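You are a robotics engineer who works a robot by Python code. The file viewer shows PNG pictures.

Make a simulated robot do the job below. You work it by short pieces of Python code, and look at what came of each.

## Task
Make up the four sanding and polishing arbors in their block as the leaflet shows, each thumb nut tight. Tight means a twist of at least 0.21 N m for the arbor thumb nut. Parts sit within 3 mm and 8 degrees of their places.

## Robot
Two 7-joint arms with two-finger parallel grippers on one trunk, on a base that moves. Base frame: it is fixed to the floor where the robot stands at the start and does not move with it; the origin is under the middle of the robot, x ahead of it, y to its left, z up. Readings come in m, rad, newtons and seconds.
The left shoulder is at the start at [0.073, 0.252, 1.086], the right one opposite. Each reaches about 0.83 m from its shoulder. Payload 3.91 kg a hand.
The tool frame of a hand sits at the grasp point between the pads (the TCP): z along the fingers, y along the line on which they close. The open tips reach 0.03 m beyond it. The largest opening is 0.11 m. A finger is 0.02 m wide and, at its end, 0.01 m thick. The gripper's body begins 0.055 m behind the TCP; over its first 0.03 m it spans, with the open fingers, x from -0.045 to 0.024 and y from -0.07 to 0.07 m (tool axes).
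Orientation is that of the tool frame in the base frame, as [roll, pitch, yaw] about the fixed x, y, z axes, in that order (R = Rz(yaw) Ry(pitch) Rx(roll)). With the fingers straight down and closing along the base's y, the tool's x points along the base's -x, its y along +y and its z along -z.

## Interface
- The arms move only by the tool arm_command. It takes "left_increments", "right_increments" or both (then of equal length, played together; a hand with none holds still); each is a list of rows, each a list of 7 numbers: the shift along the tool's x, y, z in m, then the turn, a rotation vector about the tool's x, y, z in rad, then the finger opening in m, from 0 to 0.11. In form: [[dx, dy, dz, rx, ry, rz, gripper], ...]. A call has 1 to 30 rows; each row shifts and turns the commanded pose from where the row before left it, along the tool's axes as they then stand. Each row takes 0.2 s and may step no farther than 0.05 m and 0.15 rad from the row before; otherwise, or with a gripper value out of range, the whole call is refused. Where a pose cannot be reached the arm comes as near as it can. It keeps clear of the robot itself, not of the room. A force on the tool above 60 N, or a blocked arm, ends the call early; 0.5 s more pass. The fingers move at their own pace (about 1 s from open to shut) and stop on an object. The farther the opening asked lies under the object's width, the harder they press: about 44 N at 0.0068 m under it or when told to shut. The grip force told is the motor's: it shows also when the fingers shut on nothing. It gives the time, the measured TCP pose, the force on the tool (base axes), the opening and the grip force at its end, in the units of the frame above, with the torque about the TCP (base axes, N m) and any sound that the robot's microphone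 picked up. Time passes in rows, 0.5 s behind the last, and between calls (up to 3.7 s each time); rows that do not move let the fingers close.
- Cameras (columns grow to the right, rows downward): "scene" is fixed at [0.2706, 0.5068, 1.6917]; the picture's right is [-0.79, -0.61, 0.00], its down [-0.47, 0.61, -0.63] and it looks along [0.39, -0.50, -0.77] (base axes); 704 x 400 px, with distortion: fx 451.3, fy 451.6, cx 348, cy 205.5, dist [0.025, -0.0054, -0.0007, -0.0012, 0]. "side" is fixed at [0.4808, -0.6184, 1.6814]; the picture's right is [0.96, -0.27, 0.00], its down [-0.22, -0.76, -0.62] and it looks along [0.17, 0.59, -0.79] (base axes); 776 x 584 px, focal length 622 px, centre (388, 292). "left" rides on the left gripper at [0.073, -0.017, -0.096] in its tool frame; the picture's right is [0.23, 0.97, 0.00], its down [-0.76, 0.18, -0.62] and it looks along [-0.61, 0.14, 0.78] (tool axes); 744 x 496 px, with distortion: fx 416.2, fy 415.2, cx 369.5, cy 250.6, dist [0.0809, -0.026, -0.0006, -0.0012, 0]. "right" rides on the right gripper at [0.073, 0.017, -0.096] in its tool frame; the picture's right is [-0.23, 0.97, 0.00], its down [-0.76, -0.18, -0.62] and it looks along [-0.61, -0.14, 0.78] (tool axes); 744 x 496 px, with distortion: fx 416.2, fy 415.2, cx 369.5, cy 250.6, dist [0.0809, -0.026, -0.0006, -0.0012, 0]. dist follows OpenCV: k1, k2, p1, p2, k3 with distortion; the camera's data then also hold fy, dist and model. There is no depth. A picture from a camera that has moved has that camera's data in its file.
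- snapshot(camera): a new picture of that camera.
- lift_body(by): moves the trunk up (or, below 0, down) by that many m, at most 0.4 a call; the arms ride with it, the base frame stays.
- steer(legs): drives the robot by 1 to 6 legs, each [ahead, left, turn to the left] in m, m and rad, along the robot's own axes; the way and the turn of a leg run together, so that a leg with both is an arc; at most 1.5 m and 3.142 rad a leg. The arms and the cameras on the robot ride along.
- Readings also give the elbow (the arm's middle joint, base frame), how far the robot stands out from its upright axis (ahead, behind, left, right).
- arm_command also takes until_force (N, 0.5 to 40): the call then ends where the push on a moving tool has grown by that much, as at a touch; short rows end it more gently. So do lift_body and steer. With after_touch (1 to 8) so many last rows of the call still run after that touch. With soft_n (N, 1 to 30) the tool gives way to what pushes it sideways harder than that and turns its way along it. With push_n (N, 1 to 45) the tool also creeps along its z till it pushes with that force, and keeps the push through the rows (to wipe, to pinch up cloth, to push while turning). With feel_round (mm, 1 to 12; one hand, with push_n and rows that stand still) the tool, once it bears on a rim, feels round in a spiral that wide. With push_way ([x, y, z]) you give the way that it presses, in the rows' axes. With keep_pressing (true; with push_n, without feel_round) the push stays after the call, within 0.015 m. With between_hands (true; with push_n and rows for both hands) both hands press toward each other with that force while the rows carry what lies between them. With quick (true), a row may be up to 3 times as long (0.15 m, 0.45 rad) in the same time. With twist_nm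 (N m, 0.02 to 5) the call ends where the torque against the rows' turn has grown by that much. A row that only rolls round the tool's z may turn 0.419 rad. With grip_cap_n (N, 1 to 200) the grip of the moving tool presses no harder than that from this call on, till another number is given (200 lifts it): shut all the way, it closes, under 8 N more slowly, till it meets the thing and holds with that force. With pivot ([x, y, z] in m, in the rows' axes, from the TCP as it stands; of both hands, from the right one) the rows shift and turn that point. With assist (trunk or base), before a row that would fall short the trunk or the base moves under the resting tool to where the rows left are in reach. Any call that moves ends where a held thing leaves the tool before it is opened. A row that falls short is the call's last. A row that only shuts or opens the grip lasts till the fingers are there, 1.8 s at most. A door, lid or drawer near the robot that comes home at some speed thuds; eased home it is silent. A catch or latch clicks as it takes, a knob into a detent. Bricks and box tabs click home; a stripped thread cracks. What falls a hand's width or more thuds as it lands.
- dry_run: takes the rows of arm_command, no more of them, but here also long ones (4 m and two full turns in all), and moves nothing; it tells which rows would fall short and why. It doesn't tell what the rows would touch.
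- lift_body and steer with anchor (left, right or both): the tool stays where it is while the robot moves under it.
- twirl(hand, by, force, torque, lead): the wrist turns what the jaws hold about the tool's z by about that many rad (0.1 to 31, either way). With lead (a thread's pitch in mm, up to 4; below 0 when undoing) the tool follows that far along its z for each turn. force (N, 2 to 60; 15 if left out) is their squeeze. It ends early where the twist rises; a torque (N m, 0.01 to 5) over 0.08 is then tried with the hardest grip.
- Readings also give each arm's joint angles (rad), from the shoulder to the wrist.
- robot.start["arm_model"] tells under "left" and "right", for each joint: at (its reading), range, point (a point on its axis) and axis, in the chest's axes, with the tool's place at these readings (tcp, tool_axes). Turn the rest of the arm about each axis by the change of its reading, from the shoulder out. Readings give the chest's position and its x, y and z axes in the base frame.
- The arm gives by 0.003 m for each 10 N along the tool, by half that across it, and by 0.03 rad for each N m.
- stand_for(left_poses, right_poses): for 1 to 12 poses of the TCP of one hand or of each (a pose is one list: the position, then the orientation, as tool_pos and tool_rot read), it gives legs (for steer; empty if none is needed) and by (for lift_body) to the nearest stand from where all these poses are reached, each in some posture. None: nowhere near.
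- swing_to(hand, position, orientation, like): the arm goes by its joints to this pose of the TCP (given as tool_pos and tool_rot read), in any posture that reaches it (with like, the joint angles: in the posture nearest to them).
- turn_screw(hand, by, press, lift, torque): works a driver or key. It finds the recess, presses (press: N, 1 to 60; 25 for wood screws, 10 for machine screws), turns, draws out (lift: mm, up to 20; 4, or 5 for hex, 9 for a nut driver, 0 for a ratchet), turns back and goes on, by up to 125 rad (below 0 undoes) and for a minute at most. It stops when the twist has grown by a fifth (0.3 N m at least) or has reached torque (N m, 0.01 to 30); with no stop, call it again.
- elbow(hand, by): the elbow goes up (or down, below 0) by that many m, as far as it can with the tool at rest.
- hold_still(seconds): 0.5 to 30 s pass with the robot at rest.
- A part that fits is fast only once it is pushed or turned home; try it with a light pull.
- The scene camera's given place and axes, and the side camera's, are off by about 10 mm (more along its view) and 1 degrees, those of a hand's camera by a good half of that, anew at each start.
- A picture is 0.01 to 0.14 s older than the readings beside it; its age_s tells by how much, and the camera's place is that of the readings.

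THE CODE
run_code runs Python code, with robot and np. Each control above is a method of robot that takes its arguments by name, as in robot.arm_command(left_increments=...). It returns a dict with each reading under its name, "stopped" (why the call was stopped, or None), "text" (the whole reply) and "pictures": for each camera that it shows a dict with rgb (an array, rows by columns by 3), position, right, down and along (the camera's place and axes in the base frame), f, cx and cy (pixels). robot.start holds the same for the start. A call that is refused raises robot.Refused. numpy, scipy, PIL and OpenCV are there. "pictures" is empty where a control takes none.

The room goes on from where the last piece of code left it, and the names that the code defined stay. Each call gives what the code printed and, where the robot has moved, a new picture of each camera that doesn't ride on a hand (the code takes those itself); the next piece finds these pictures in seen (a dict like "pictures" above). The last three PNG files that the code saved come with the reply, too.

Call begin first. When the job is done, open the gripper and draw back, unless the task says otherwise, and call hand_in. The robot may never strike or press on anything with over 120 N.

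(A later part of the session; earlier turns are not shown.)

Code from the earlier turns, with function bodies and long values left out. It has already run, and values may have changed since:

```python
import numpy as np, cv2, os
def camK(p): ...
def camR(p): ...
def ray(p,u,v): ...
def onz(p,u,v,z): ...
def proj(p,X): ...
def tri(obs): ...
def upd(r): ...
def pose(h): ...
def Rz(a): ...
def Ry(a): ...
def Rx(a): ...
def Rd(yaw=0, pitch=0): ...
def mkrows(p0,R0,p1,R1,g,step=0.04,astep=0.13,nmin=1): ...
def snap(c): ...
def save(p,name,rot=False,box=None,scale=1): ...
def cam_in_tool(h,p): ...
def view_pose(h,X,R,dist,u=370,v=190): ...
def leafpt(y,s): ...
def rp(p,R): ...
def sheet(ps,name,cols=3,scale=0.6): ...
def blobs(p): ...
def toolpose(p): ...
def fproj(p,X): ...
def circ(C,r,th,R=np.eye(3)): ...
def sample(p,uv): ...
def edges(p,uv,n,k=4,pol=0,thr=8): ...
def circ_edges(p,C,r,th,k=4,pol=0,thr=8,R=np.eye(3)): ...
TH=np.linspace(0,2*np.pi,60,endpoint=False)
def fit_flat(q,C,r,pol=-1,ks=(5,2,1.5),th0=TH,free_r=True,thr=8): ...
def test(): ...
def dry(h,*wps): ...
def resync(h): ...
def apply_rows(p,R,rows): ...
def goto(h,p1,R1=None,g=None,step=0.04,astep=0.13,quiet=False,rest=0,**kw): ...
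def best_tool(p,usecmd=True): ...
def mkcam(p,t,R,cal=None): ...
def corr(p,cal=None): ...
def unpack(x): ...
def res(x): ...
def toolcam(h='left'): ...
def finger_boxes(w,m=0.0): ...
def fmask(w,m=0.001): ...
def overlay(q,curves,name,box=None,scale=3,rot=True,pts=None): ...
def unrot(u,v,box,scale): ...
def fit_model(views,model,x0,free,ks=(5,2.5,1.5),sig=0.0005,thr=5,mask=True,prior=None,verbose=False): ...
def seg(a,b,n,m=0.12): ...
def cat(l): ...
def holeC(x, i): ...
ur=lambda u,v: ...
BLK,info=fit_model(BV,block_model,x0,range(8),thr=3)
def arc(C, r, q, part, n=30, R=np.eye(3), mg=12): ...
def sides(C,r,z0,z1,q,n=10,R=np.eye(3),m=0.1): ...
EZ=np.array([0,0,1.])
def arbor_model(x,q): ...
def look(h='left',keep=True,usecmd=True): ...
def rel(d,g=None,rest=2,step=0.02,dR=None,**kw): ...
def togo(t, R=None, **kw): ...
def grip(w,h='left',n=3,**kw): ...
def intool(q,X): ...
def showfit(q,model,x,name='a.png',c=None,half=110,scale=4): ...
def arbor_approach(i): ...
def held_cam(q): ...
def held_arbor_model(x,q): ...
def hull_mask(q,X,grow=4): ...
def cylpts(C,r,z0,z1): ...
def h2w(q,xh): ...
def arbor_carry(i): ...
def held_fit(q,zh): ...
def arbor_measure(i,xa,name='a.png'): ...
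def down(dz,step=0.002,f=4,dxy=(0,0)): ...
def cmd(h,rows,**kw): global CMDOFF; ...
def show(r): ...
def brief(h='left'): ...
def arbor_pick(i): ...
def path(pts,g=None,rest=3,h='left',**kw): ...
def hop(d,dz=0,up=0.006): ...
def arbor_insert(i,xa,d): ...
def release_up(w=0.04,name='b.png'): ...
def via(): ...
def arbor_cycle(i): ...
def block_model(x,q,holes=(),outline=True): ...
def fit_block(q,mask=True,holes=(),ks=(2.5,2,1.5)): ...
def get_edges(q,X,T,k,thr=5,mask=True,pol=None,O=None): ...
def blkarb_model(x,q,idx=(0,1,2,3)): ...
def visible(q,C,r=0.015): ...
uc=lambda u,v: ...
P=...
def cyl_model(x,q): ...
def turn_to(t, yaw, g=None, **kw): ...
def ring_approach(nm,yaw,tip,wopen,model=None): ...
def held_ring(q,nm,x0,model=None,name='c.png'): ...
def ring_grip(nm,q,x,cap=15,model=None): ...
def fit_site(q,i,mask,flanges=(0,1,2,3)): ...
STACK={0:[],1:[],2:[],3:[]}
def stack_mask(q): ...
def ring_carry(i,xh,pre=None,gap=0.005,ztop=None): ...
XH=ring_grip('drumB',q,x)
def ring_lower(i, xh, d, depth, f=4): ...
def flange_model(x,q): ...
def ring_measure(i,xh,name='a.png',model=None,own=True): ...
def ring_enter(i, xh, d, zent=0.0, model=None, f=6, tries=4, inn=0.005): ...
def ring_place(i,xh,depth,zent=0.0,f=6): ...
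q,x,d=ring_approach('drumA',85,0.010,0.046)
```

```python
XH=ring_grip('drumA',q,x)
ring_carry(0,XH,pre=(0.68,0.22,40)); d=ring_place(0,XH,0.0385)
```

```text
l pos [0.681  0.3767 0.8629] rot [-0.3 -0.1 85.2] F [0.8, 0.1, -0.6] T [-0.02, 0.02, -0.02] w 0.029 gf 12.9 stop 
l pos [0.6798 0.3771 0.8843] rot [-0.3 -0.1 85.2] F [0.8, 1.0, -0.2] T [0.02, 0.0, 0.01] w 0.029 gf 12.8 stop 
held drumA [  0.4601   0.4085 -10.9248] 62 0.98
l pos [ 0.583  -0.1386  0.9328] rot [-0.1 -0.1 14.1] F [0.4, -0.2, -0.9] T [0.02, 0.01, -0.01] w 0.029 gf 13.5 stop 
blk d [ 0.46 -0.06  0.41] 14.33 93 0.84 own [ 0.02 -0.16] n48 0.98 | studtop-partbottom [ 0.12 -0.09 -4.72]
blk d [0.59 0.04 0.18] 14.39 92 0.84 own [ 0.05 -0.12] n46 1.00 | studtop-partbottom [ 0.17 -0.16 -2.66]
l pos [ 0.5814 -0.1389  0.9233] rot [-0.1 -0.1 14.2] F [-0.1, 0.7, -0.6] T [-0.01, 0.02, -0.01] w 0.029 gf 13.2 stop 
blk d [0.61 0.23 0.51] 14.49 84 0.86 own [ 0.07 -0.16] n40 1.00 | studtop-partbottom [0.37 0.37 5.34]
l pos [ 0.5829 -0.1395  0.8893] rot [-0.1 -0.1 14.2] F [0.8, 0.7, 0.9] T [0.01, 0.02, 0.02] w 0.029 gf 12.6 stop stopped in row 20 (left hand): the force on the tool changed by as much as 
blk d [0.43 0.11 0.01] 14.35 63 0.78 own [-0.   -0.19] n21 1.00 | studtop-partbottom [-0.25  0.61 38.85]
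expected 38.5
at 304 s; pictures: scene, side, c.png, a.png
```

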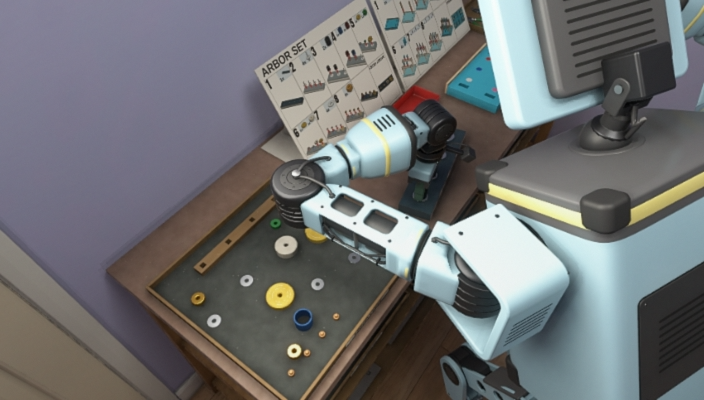

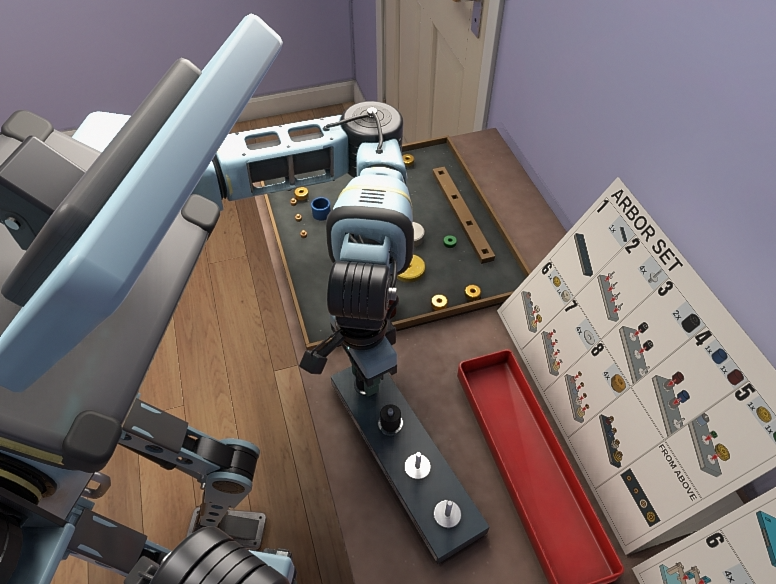

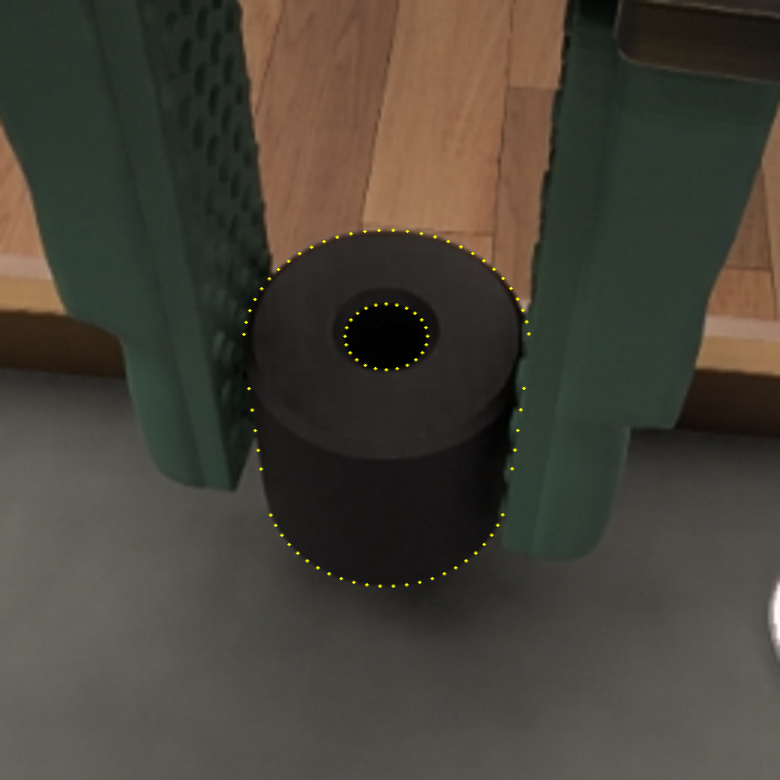

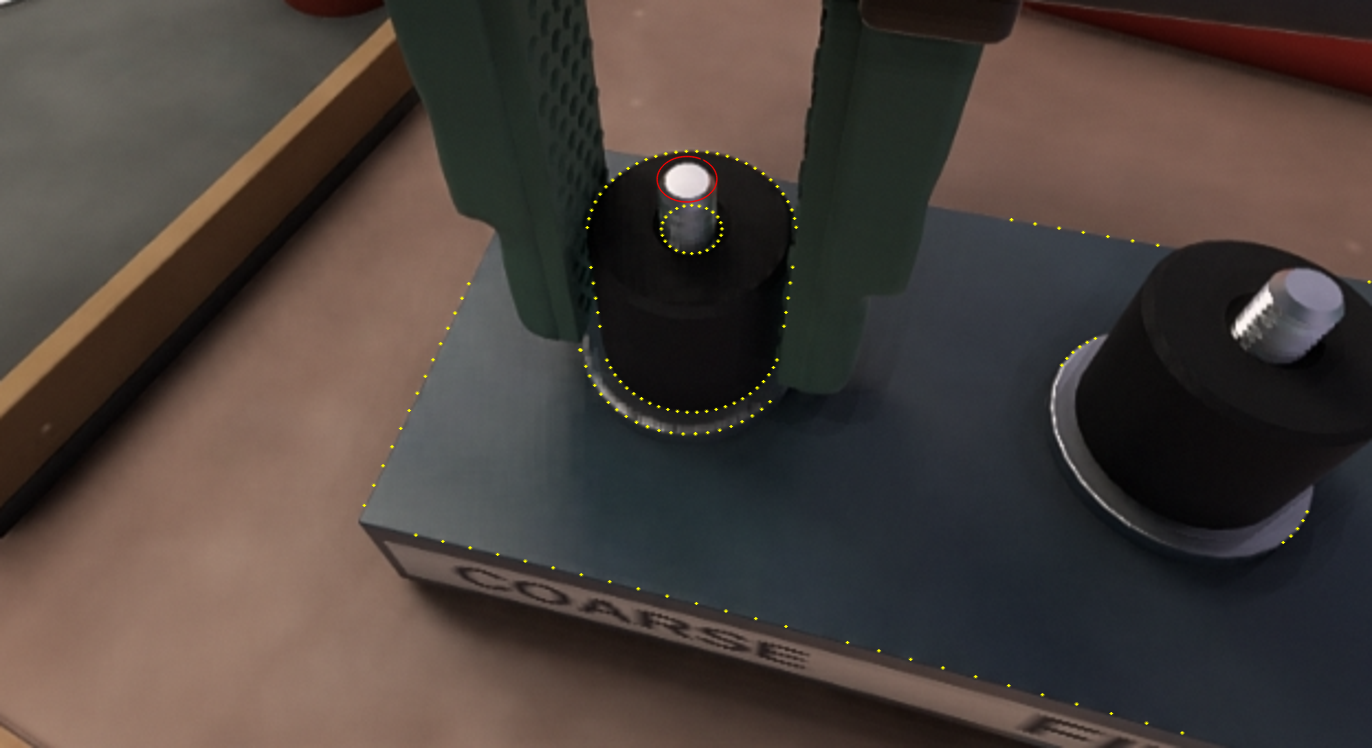

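```python
release_up(0.046); STACK[0].append((0.015,0,0.030))
turn_to([0.66,-0.03,0.98],-40)
q,x,d=ring_approach('red',-80,0.008,0.052)
```

```text
red fit [654.8017   4.9813 852.1068] rel [ -0.0931   1.3868 -45.0709] 85 0.94
l pos [0.6554 0.0057 0.8626] rot [ -0.1   0.2 -79.9] F [-0.5, 0.6, -0.5] T [0.0, 0.01, 0.01] w 0.0523 gf 0.2 stop 
red fit [655.1646   5.6633 852.8974] rel [ 0.6718  0.6    -9.0942] 85 0.88
at 314 s; pictures: scene, side, b.png, c.png
```

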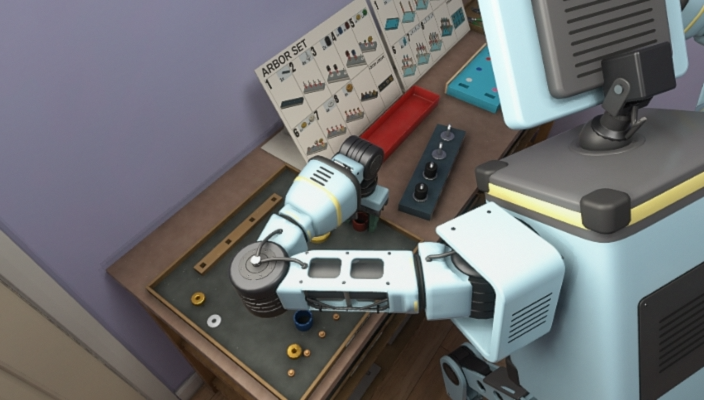

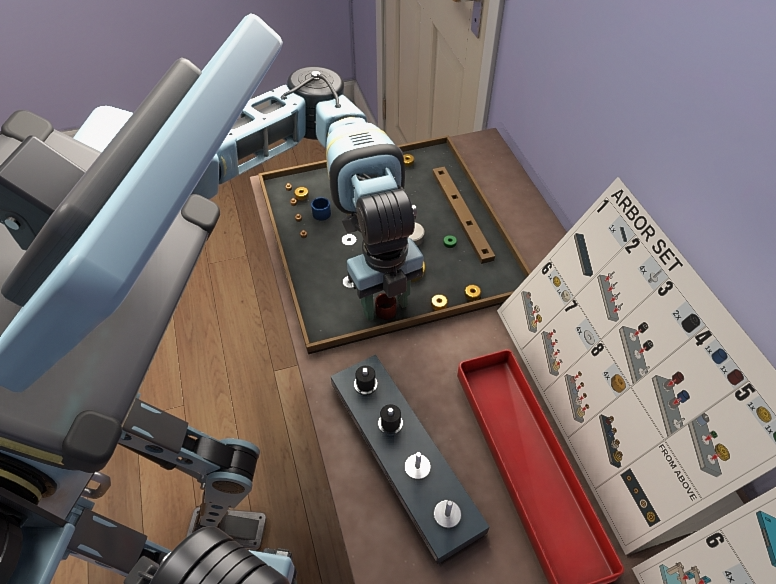

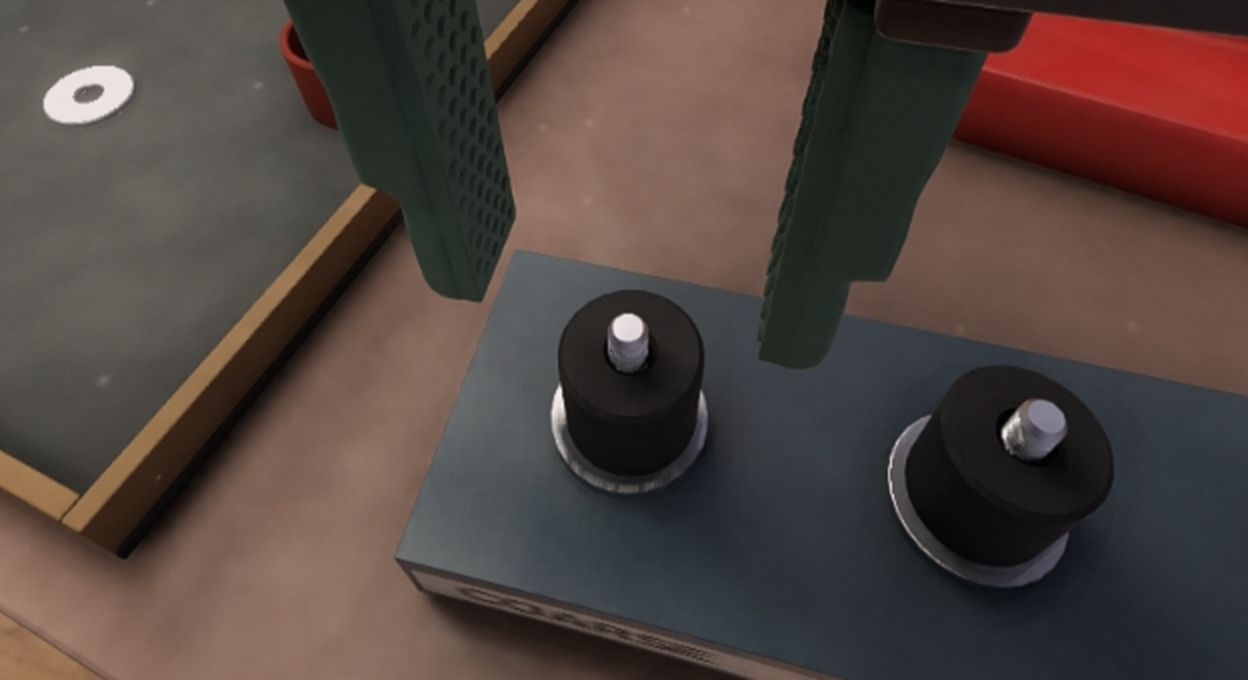

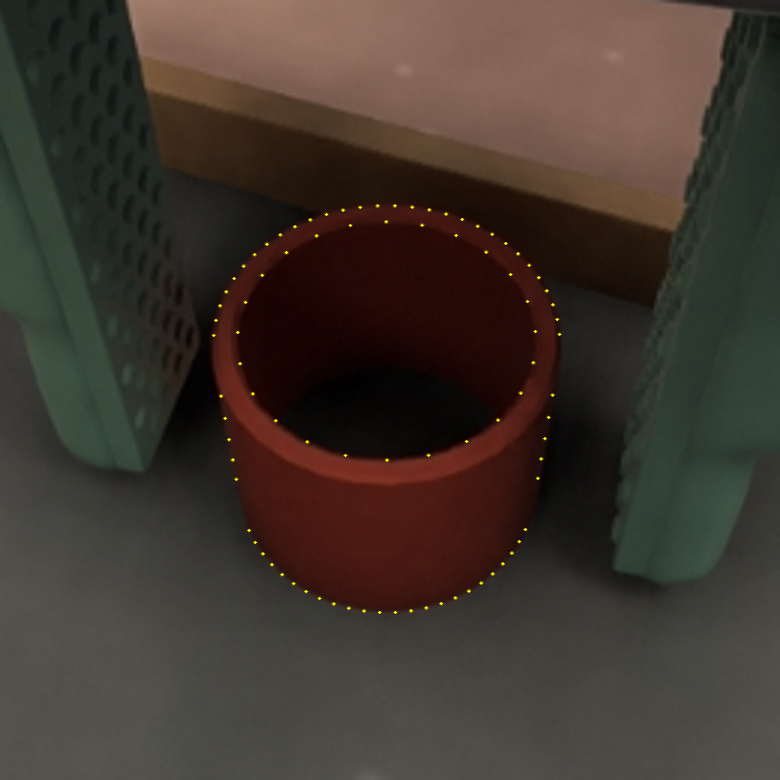

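```python
def drum_model(x,q):
    C=np.array(x[:3])  # centre of flange top
    return cat([arc(C+EZ*0.0010,0.01496,q,'near',30),sides(C,0.01496,0.002,0.028,q,10),arc(C+EZ*0.0286,0.01496,q,'far',20)])
OWN={}
def ring_measure(i,xh,name='a.png',model=None,own=True):
    q=look(); A=h2w(q,xh)
    M0=hull_mask(q,cylpts(A,xh[3],0.001,-xh[4]-0.001)); M=M0|stack_mask(q)
    xb,ib=fit_site(q,i,M); H=holeC(xb,i)+EZ*0.0038; txt=''; ex=np.zeros((0,2))
    om=OWN.get(i,flange_model if not STACK[i] else None)
    if own and om:
        xf,jf=fit_model([q],om,H,range(2),ks=(2,1.5),thr=4,mask=M0)
        txt='own %s n%d %.2f'%(np.round((xf-H)[:2]*1000,2),jf['n'],jf['inl']); ex=fproj(q,om(xf,q)[0])[jf['E'][0][2]]
        if jf['n']>25 and jf['inl']>0.8 and np.linalg.norm(xf-H)<0.0012: H=xf
    Ab=h2w(q,xh[:3]-EZ*xh[4]); d=H+EZ*0.0402-Ab
    print('blk d',np.round((xb[:3]-BLK[:3])*1000,2),round(np.degrees(xb[3]),2),ib['n'],round(ib['inl'],2),txt,'| studtop-partbottom',np.round(d*1000,2))
    e,n,ok=ib['E'][0]
    X=[h2w(q,p) for p in (model or cyl_model)(xh,held_cam(q))[0]]
    overlay(q,[fproj(q,circ(H+EZ*0.04,0.004,TH))],name,box=(60,0,684,340),scale=2.2,pts=np.vstack([ex,fproj(q,blkarb_model(xb,q)[0])[ok],fproj(q,np.array(X))]))
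    return d
OWN[0]=OWN[1]=drum_model
x[2]-=0.0003
XH=ring_grip('red',q,x,cap=12)
ring_carry(0,XH,gap=0.003); d=ring_measure(0,XH)
rel([d[0]*0.7,d[1]*0.7,d[2]-0.006],step=0.003,rest=0,until_force=4); brief(); d=ring_measure(0,XH)
```

```text
l pos [0.6554 0.0058 0.8625] rot [ -0.1   0.2 -79.9] F [0.6, -0.4, 0.5] T [-0.02, 0.01, 0.0] w 0.0354 gf 12.0 stop 
l pos [0.6554 0.006  0.8807] rot [ -0.1   0.2 -80. ] F [-0.7, -0.3, 0.7] T [0.04, 0.06, 0.0] w 0.0354 gf 11.8 stop 
held red [-0.1303  0.4155 -9.3921] 62 0.92
l pos [ 0.5805 -0.1391  0.9308] rot [-0.3 -0.  14.3] F [-0.7, 0.1, -0.3] T [0.03, 0.01, 0.0] w 0.0354 gf 11.8 stop 
blk d [0.37 0.17 0.28] 14.38 87 0.82 own [ 0.32 -0.57] n36 1.00 | studtop-partbottom [ 1.54  0.48 -2.92]
l pos [ 0.5829 -0.1395  0.9207] rot [-0.3  0.1 14.2] F [-0.3, 0.1, -0.6] T [-0.01, -0.01, -0.01] w 0.0354 gf 12.5 stop 
blk d [ 0.74  0.25 -0.13] 14.36 75 0.84 own [ 0.34 -0.55] n31 1.00 | studtop-partbottom [0.42 0.12 6.06]
at 327 s; pictures: scene, side, c.png, a.png
```

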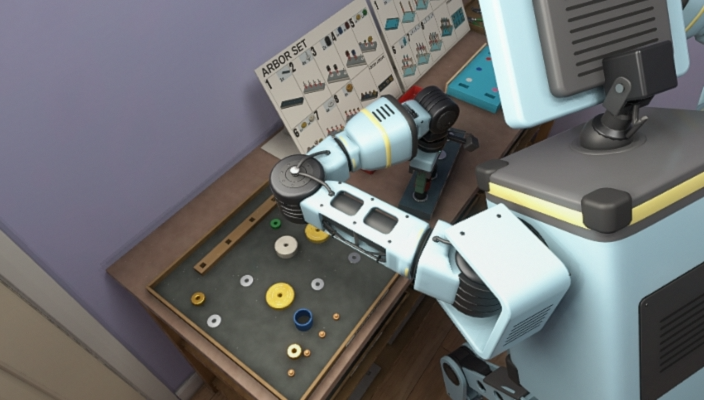

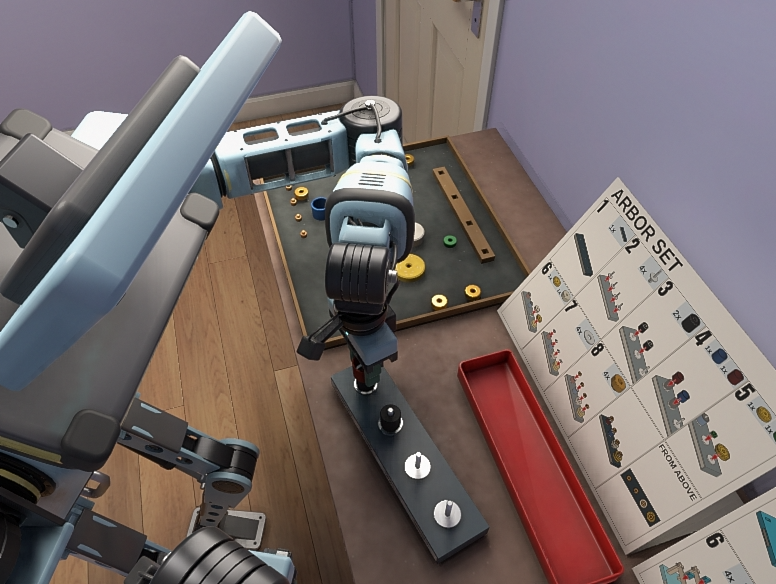

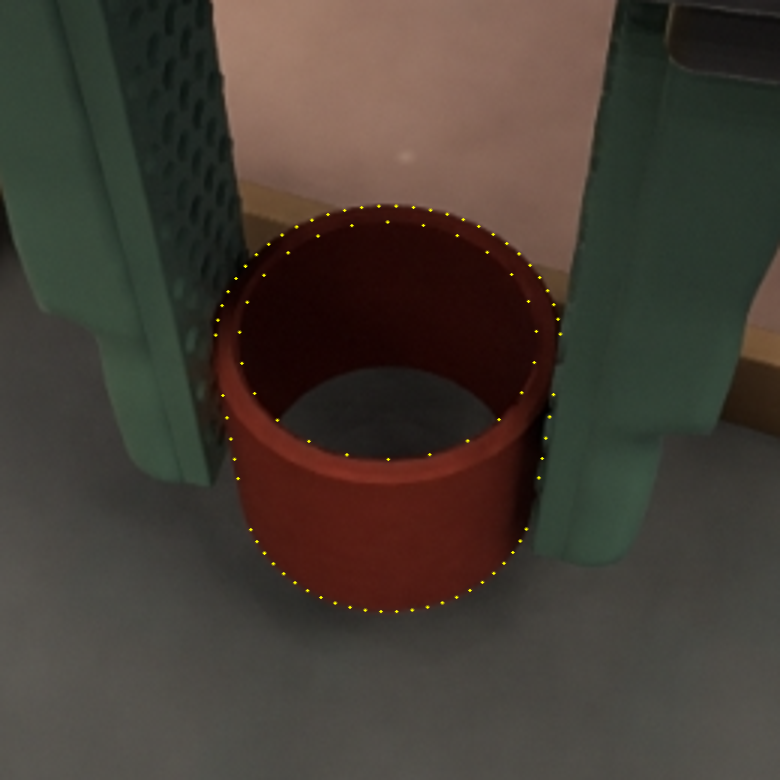

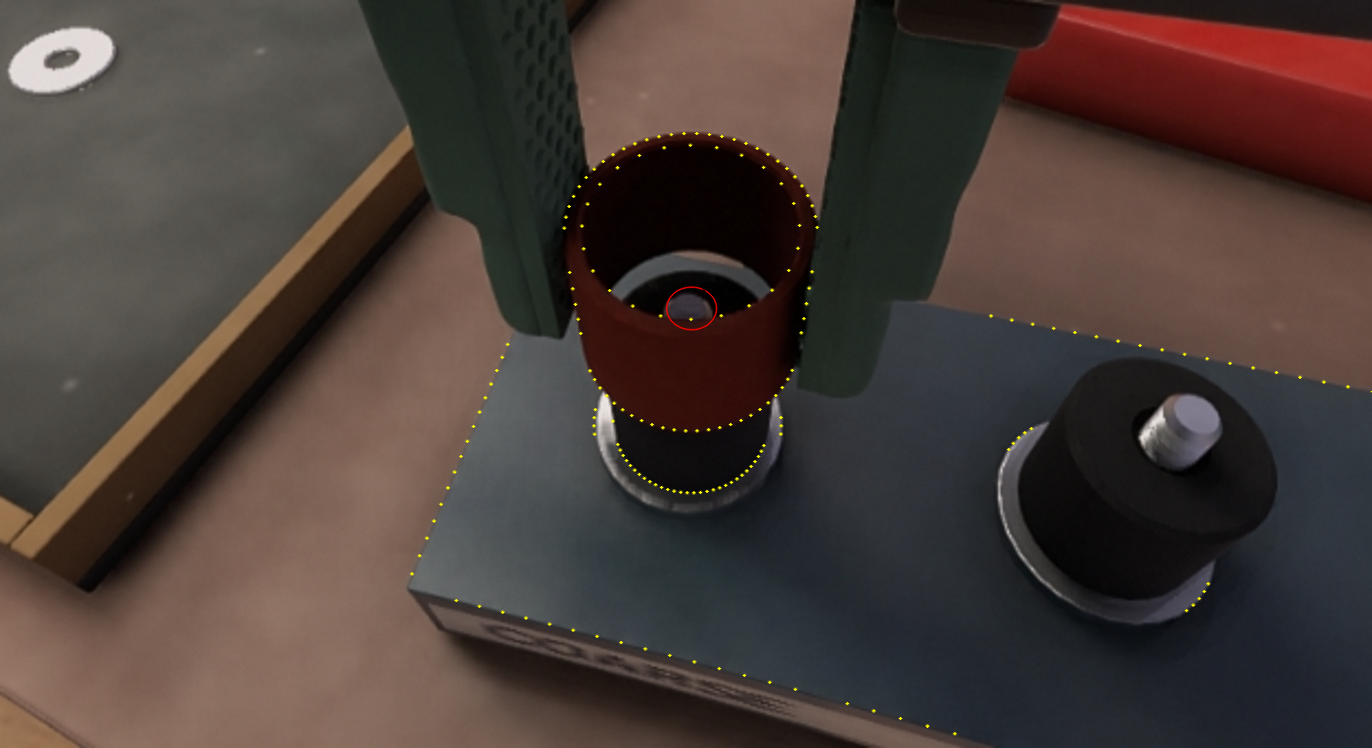

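```python
d=ring_place(0,XH,0.0395,zent=0.0098,f=5)
```

```text
blk d [ 0.8   0.23 -0.19] 14.38 75 0.85 own [ 0.34 -0.51] n31 1.00 | studtop-partbottom [0.43 0.13 6.  ]
blk d [0.64 0.63 0.04] 14.37 74 0.86 own [ 0.38 -0.53] n30 1.00 | studtop-partbottom [0.57 0.17 6.71]
l pos [ 0.5844 -0.139   0.9136] rot [-0.2 -0.  14.2] F [-0.2, -0.3, 0.4] T [0.02, 0.04, -0.03] w 0.0354 gf 11.8 stop 
blk d [0.67 0.13 0.12] 14.35 71 0.83 own [ 0.38 -0.59] n30 1.00 | studtop-partbottom [-0.61 -0.09 14.7 ]
l pos [ 0.5825 -0.1376  0.8874] rot [-0.2 -0.  14.2] F [-0.4, 0.0, 0.6] T [0.01, 0.02, 0.05] w 0.0354 gf 12.0 stop stopped in row 15 (left hand): the force on the tool changed by as much as 
numpy/_core/fromnumeric.py:3860: RuntimeWarning: Mean of empty slice.
  return _methods._mean(a, axis=axis, dtype=dtype,
numpy/_core/_methods.py:144: RuntimeWarning: invalid value encountered in scalar divide
  ret = ret.dtype.type(ret / rcount)
blk d [0.47 0.52 0.53] 14.59 50 0.92 own [0. 0.] n0 nan | studtop-partbottom [-0.84  0.25 40.3 ]
expected 39.5
at 335 s; pictures: scene, side, a.png
```

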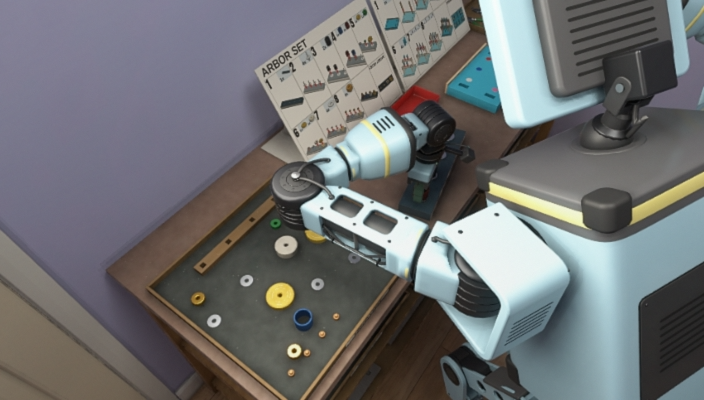

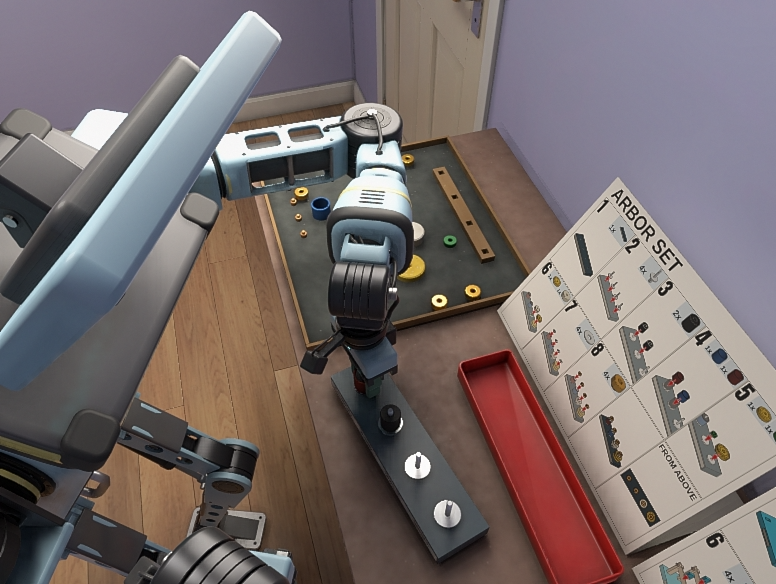

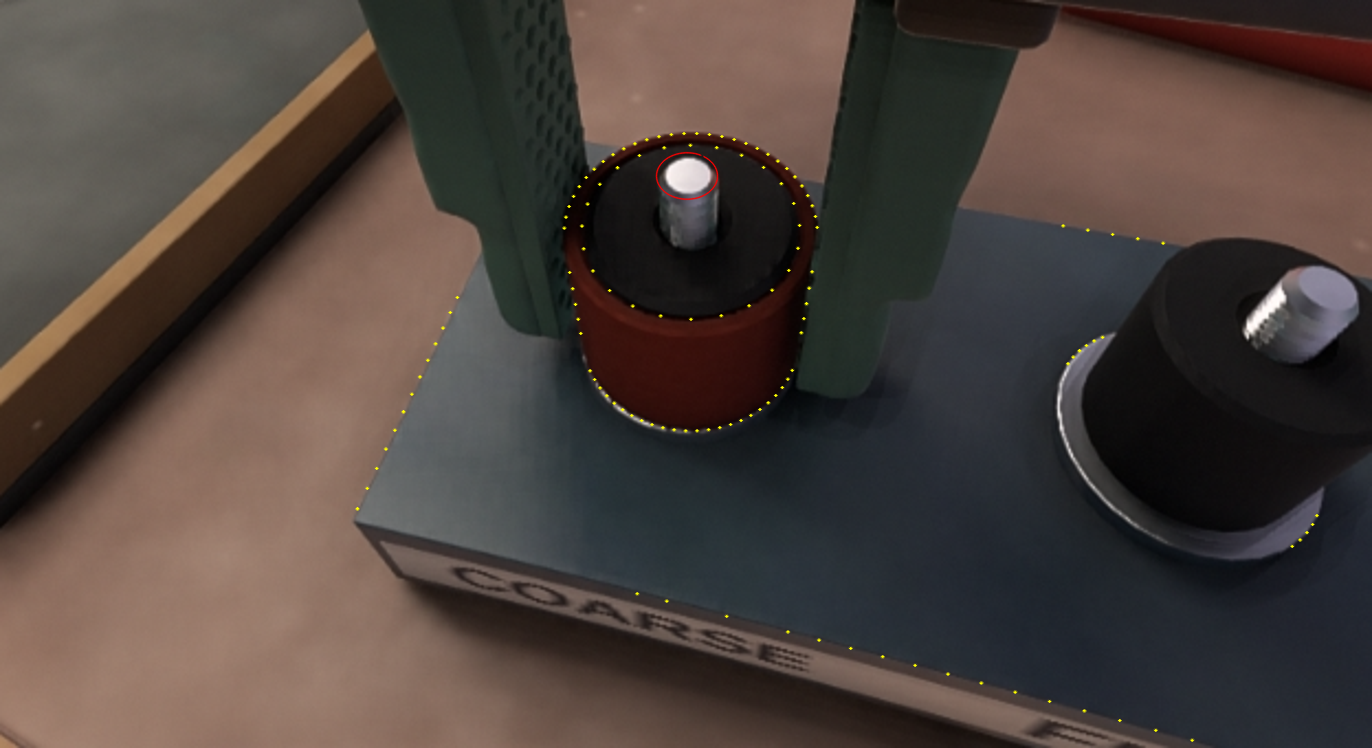

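```python
import warnings; warnings.filterwarnings('ignore')
release_up(0.052); STACK[0].append((0.018,0,0.030)); via()
P['blue'][2]=0.8525
goto('left',[0.68,0.2,0.97],Rd(5),quiet=True)
q,x,d=ring_approach('blue',0,0.008,0.052)
```

```text
blue fit [597.5043 267.0576 851.2887] rel [  0.3437   0.0228 -46.3847] 85 0.94
l pos [0.5986 0.2674 0.8589] rot [-0.1 -0.1 -0.1] F [0.1, 0.0, -0.2] T [0.04, 0.02, -0.01] w 0.0521 gf 0.0 stop 
blue fit [597.5949 267.7921 852.2013] rel [-0.3099  0.7711 -7.8003] 85 0.96
at 346 s; pictures: scene, side, b.png, c.png
```

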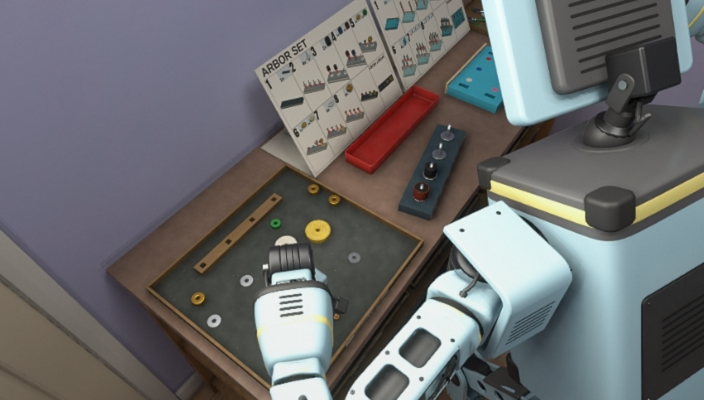

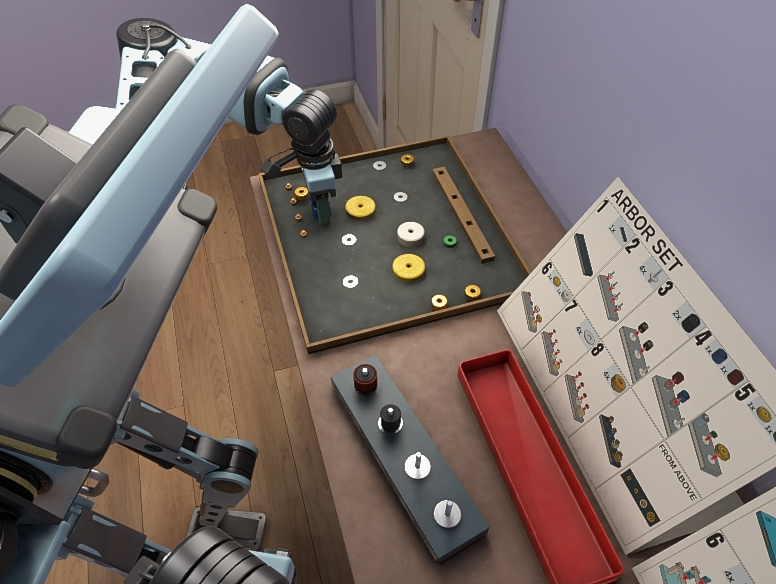

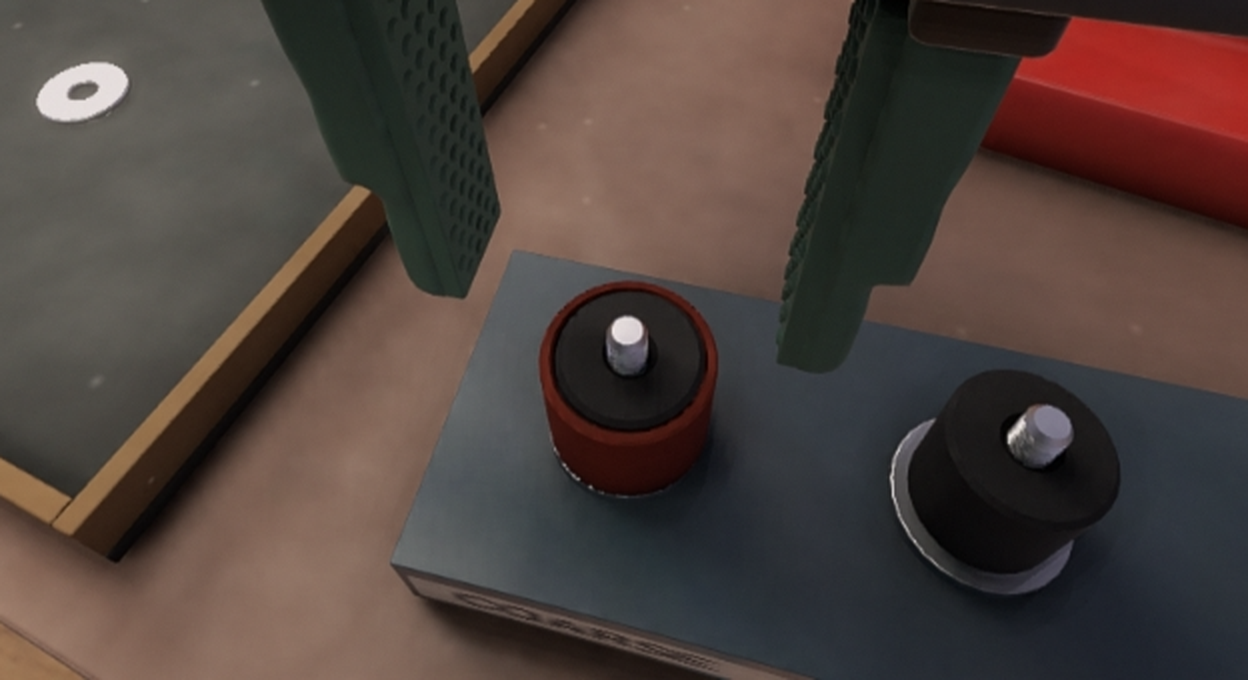

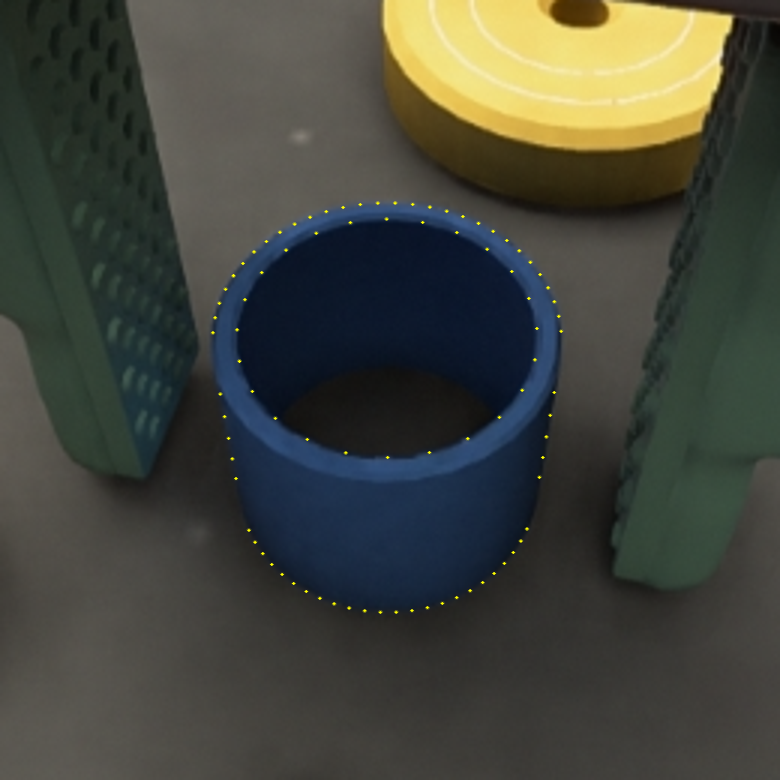

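```python
XH=ring_grip('blue',q,x,cap=12)
ring_carry(1,XH,pre=(0.68,0.2,5),gap=0.003); d=ring_measure(1,XH)
rel([d[0]*0.7,d[1]*0.7,d[2]-0.006],step=0.003,rest=0,until_force=4); brief()
d=ring_place(1,XH,0.0398,zent=0.0098,f=5)
```

```text
l pos [0.5986 0.2674 0.8592] rot [-0.1 -0.1 -0.2] F [-0.5, -0.1, -0.5] T [-0.03, 0.02, -0.02] w 0.0351 gf 11.2 stop 
l pos [0.5986 0.2666 0.8801] rot [-0.1 -0.1 -0.2] F [1.1, 0.1, -0.2] T [0.01, -0.01, -0.03] w 0.0351 gf 11.9 stop 
held blue [-0.2389  0.403  -7.799 ] 61 1.0
l pos [ 0.601  -0.2116  0.9287] rot [ 0.1  0.  14.4] F [0.0, 0.3, 0.3] T [0.01, -0.01, 0.03] w 0.0351 gf 11.6 stop 
blk d [ 0.69  0.15 -0.15] 14.41 113 0.9 own [0.22 0.34] n37 1.00 | studtop-partbottom [ 1.42  0.42 -3.42]
l pos [ 0.6018 -0.2119  0.9197] rot [-0.   0.1 14.4] F [0.0, 0.2, 0.3] T [-0.01, 0.0, -0.01] w 0.0351 gf 12.3 stop 
blk d [ 0.89  0.27 -0.26] 14.47 105 0.92 own [0.21 0.41] n32 1.00 | studtop-partbottom [0.59 0.21 5.82]
blk d [ 0.89 -0.32 -0.25] 14.44 103 0.93 own [0.24 0.38] n31 1.00 | studtop-partbottom [-0.05 -0.39  7.77]
l pos [ 0.6026 -0.2122  0.9104] rot [ 0.1  0.  14.3] F [-0.8, 0.8, -0.9] T [0.01, -0.04, 0.02] w 0.0351 gf 11.4 stop 
blk d [0.46 0.14 0.01] 15.13 94 0.71 own [-1.41  0.84] n20 0.70 | studtop-partbottom [-0.83 -0.01 15.11]
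l pos [ 0.602  -0.2123  0.8866] rot [-0.  -0.  14.3] F [0.4, -0.2, 1.5] T [0.01, -0.02, 0.04] w 0.0351 gf 12.0 stop stopped in row 15 (left hand): the force on the tool changed by as much as 
blk d [0.53 0.37 0.18] 14.43 88 0.93 own [0. 0.] n0 nan | studtop-partbottom [-0.32  0.43 39.3 ]
expected 39.800000000000004
at 367 s; pictures: scene, side, c.png, a.png
```

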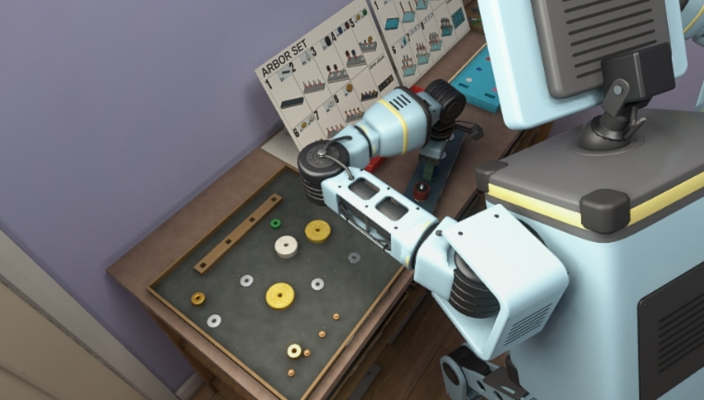

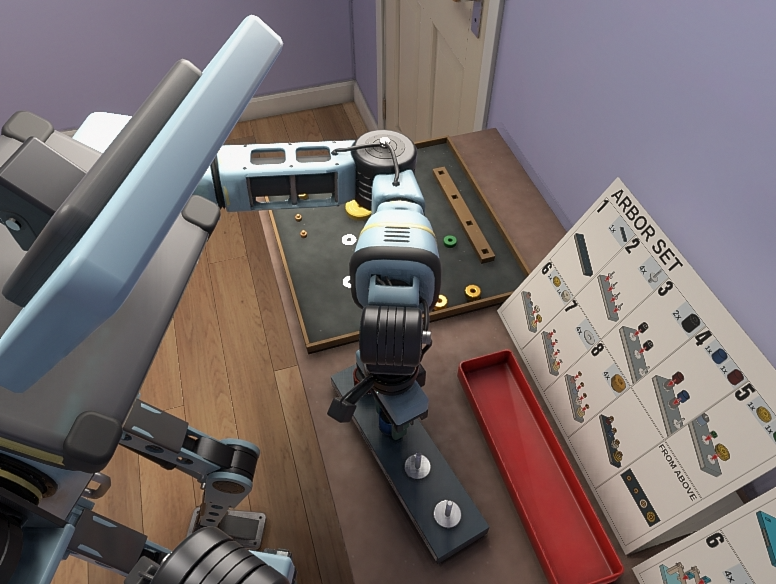

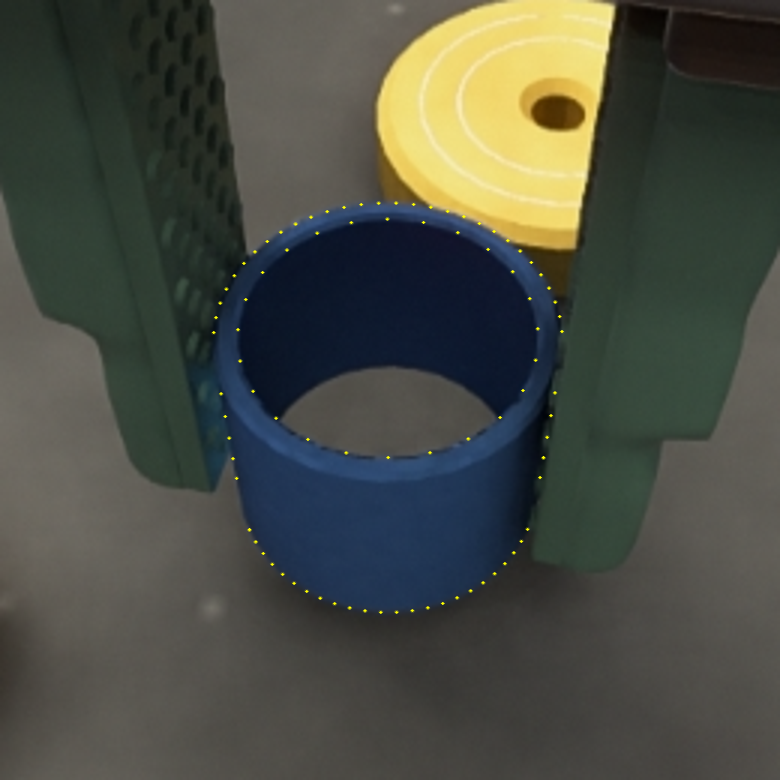

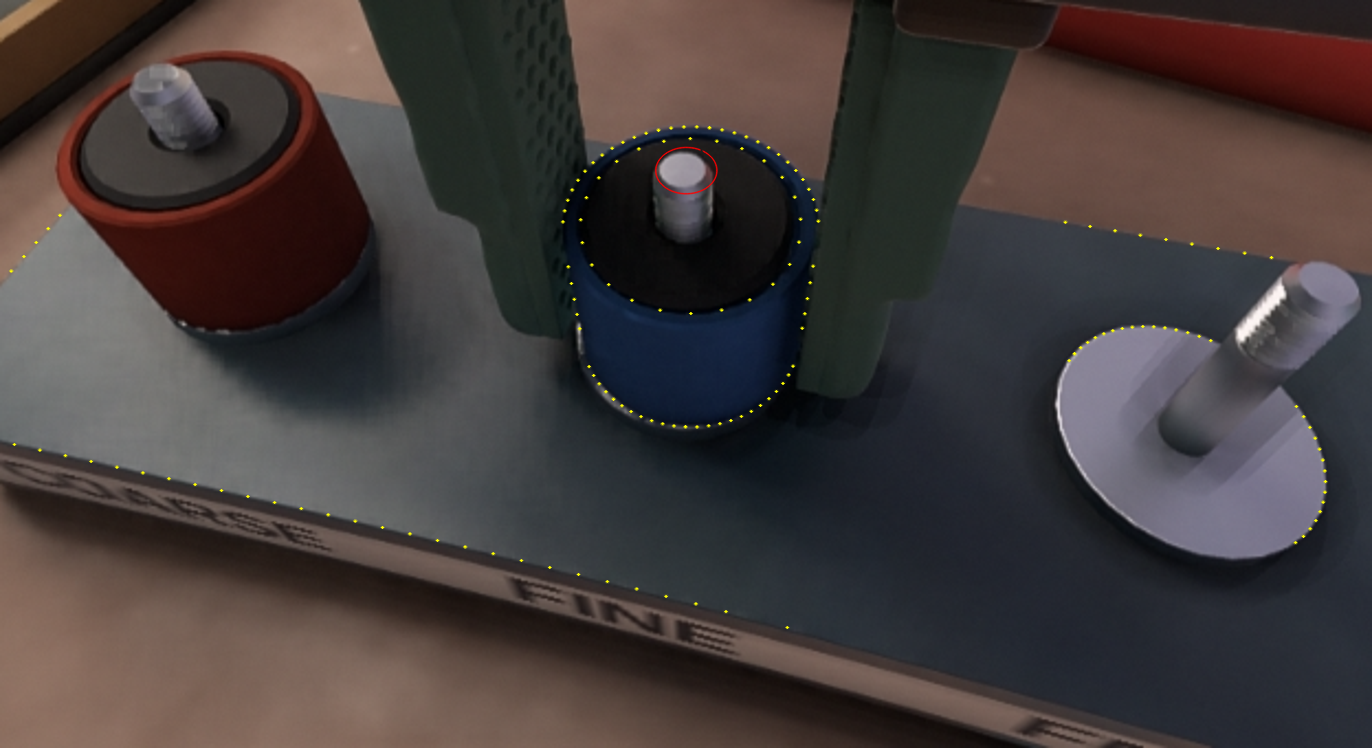

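```python
BLK[0]+=0.0005; BLK[1]+=0.0002
release_up(0.052); STACK[1].append((0.018,0,0.030)); via()
P['green'][2]=0.8336
q,x,d=ring_approach('green',5,0.0025,0.040)
```

```text
green fit [811.2435 125.462  833.6037] rel [ -0.6507   1.6172 -44.6036] 86 0.94
l pos [0.8117 0.125  0.8572] rot [-0.2  0.1  5. ] F [0.8, 0.3, -0.6] T [0.0, -0.03, -0.01] w 0.0401 gf 0.0 stop 
green fit [812.0547 125.0886 833.7107] rel [  0.4331  -0.1577 -23.0493] 80 0.94
at 377 s; pictures: scene, side, b.png, c.png
```

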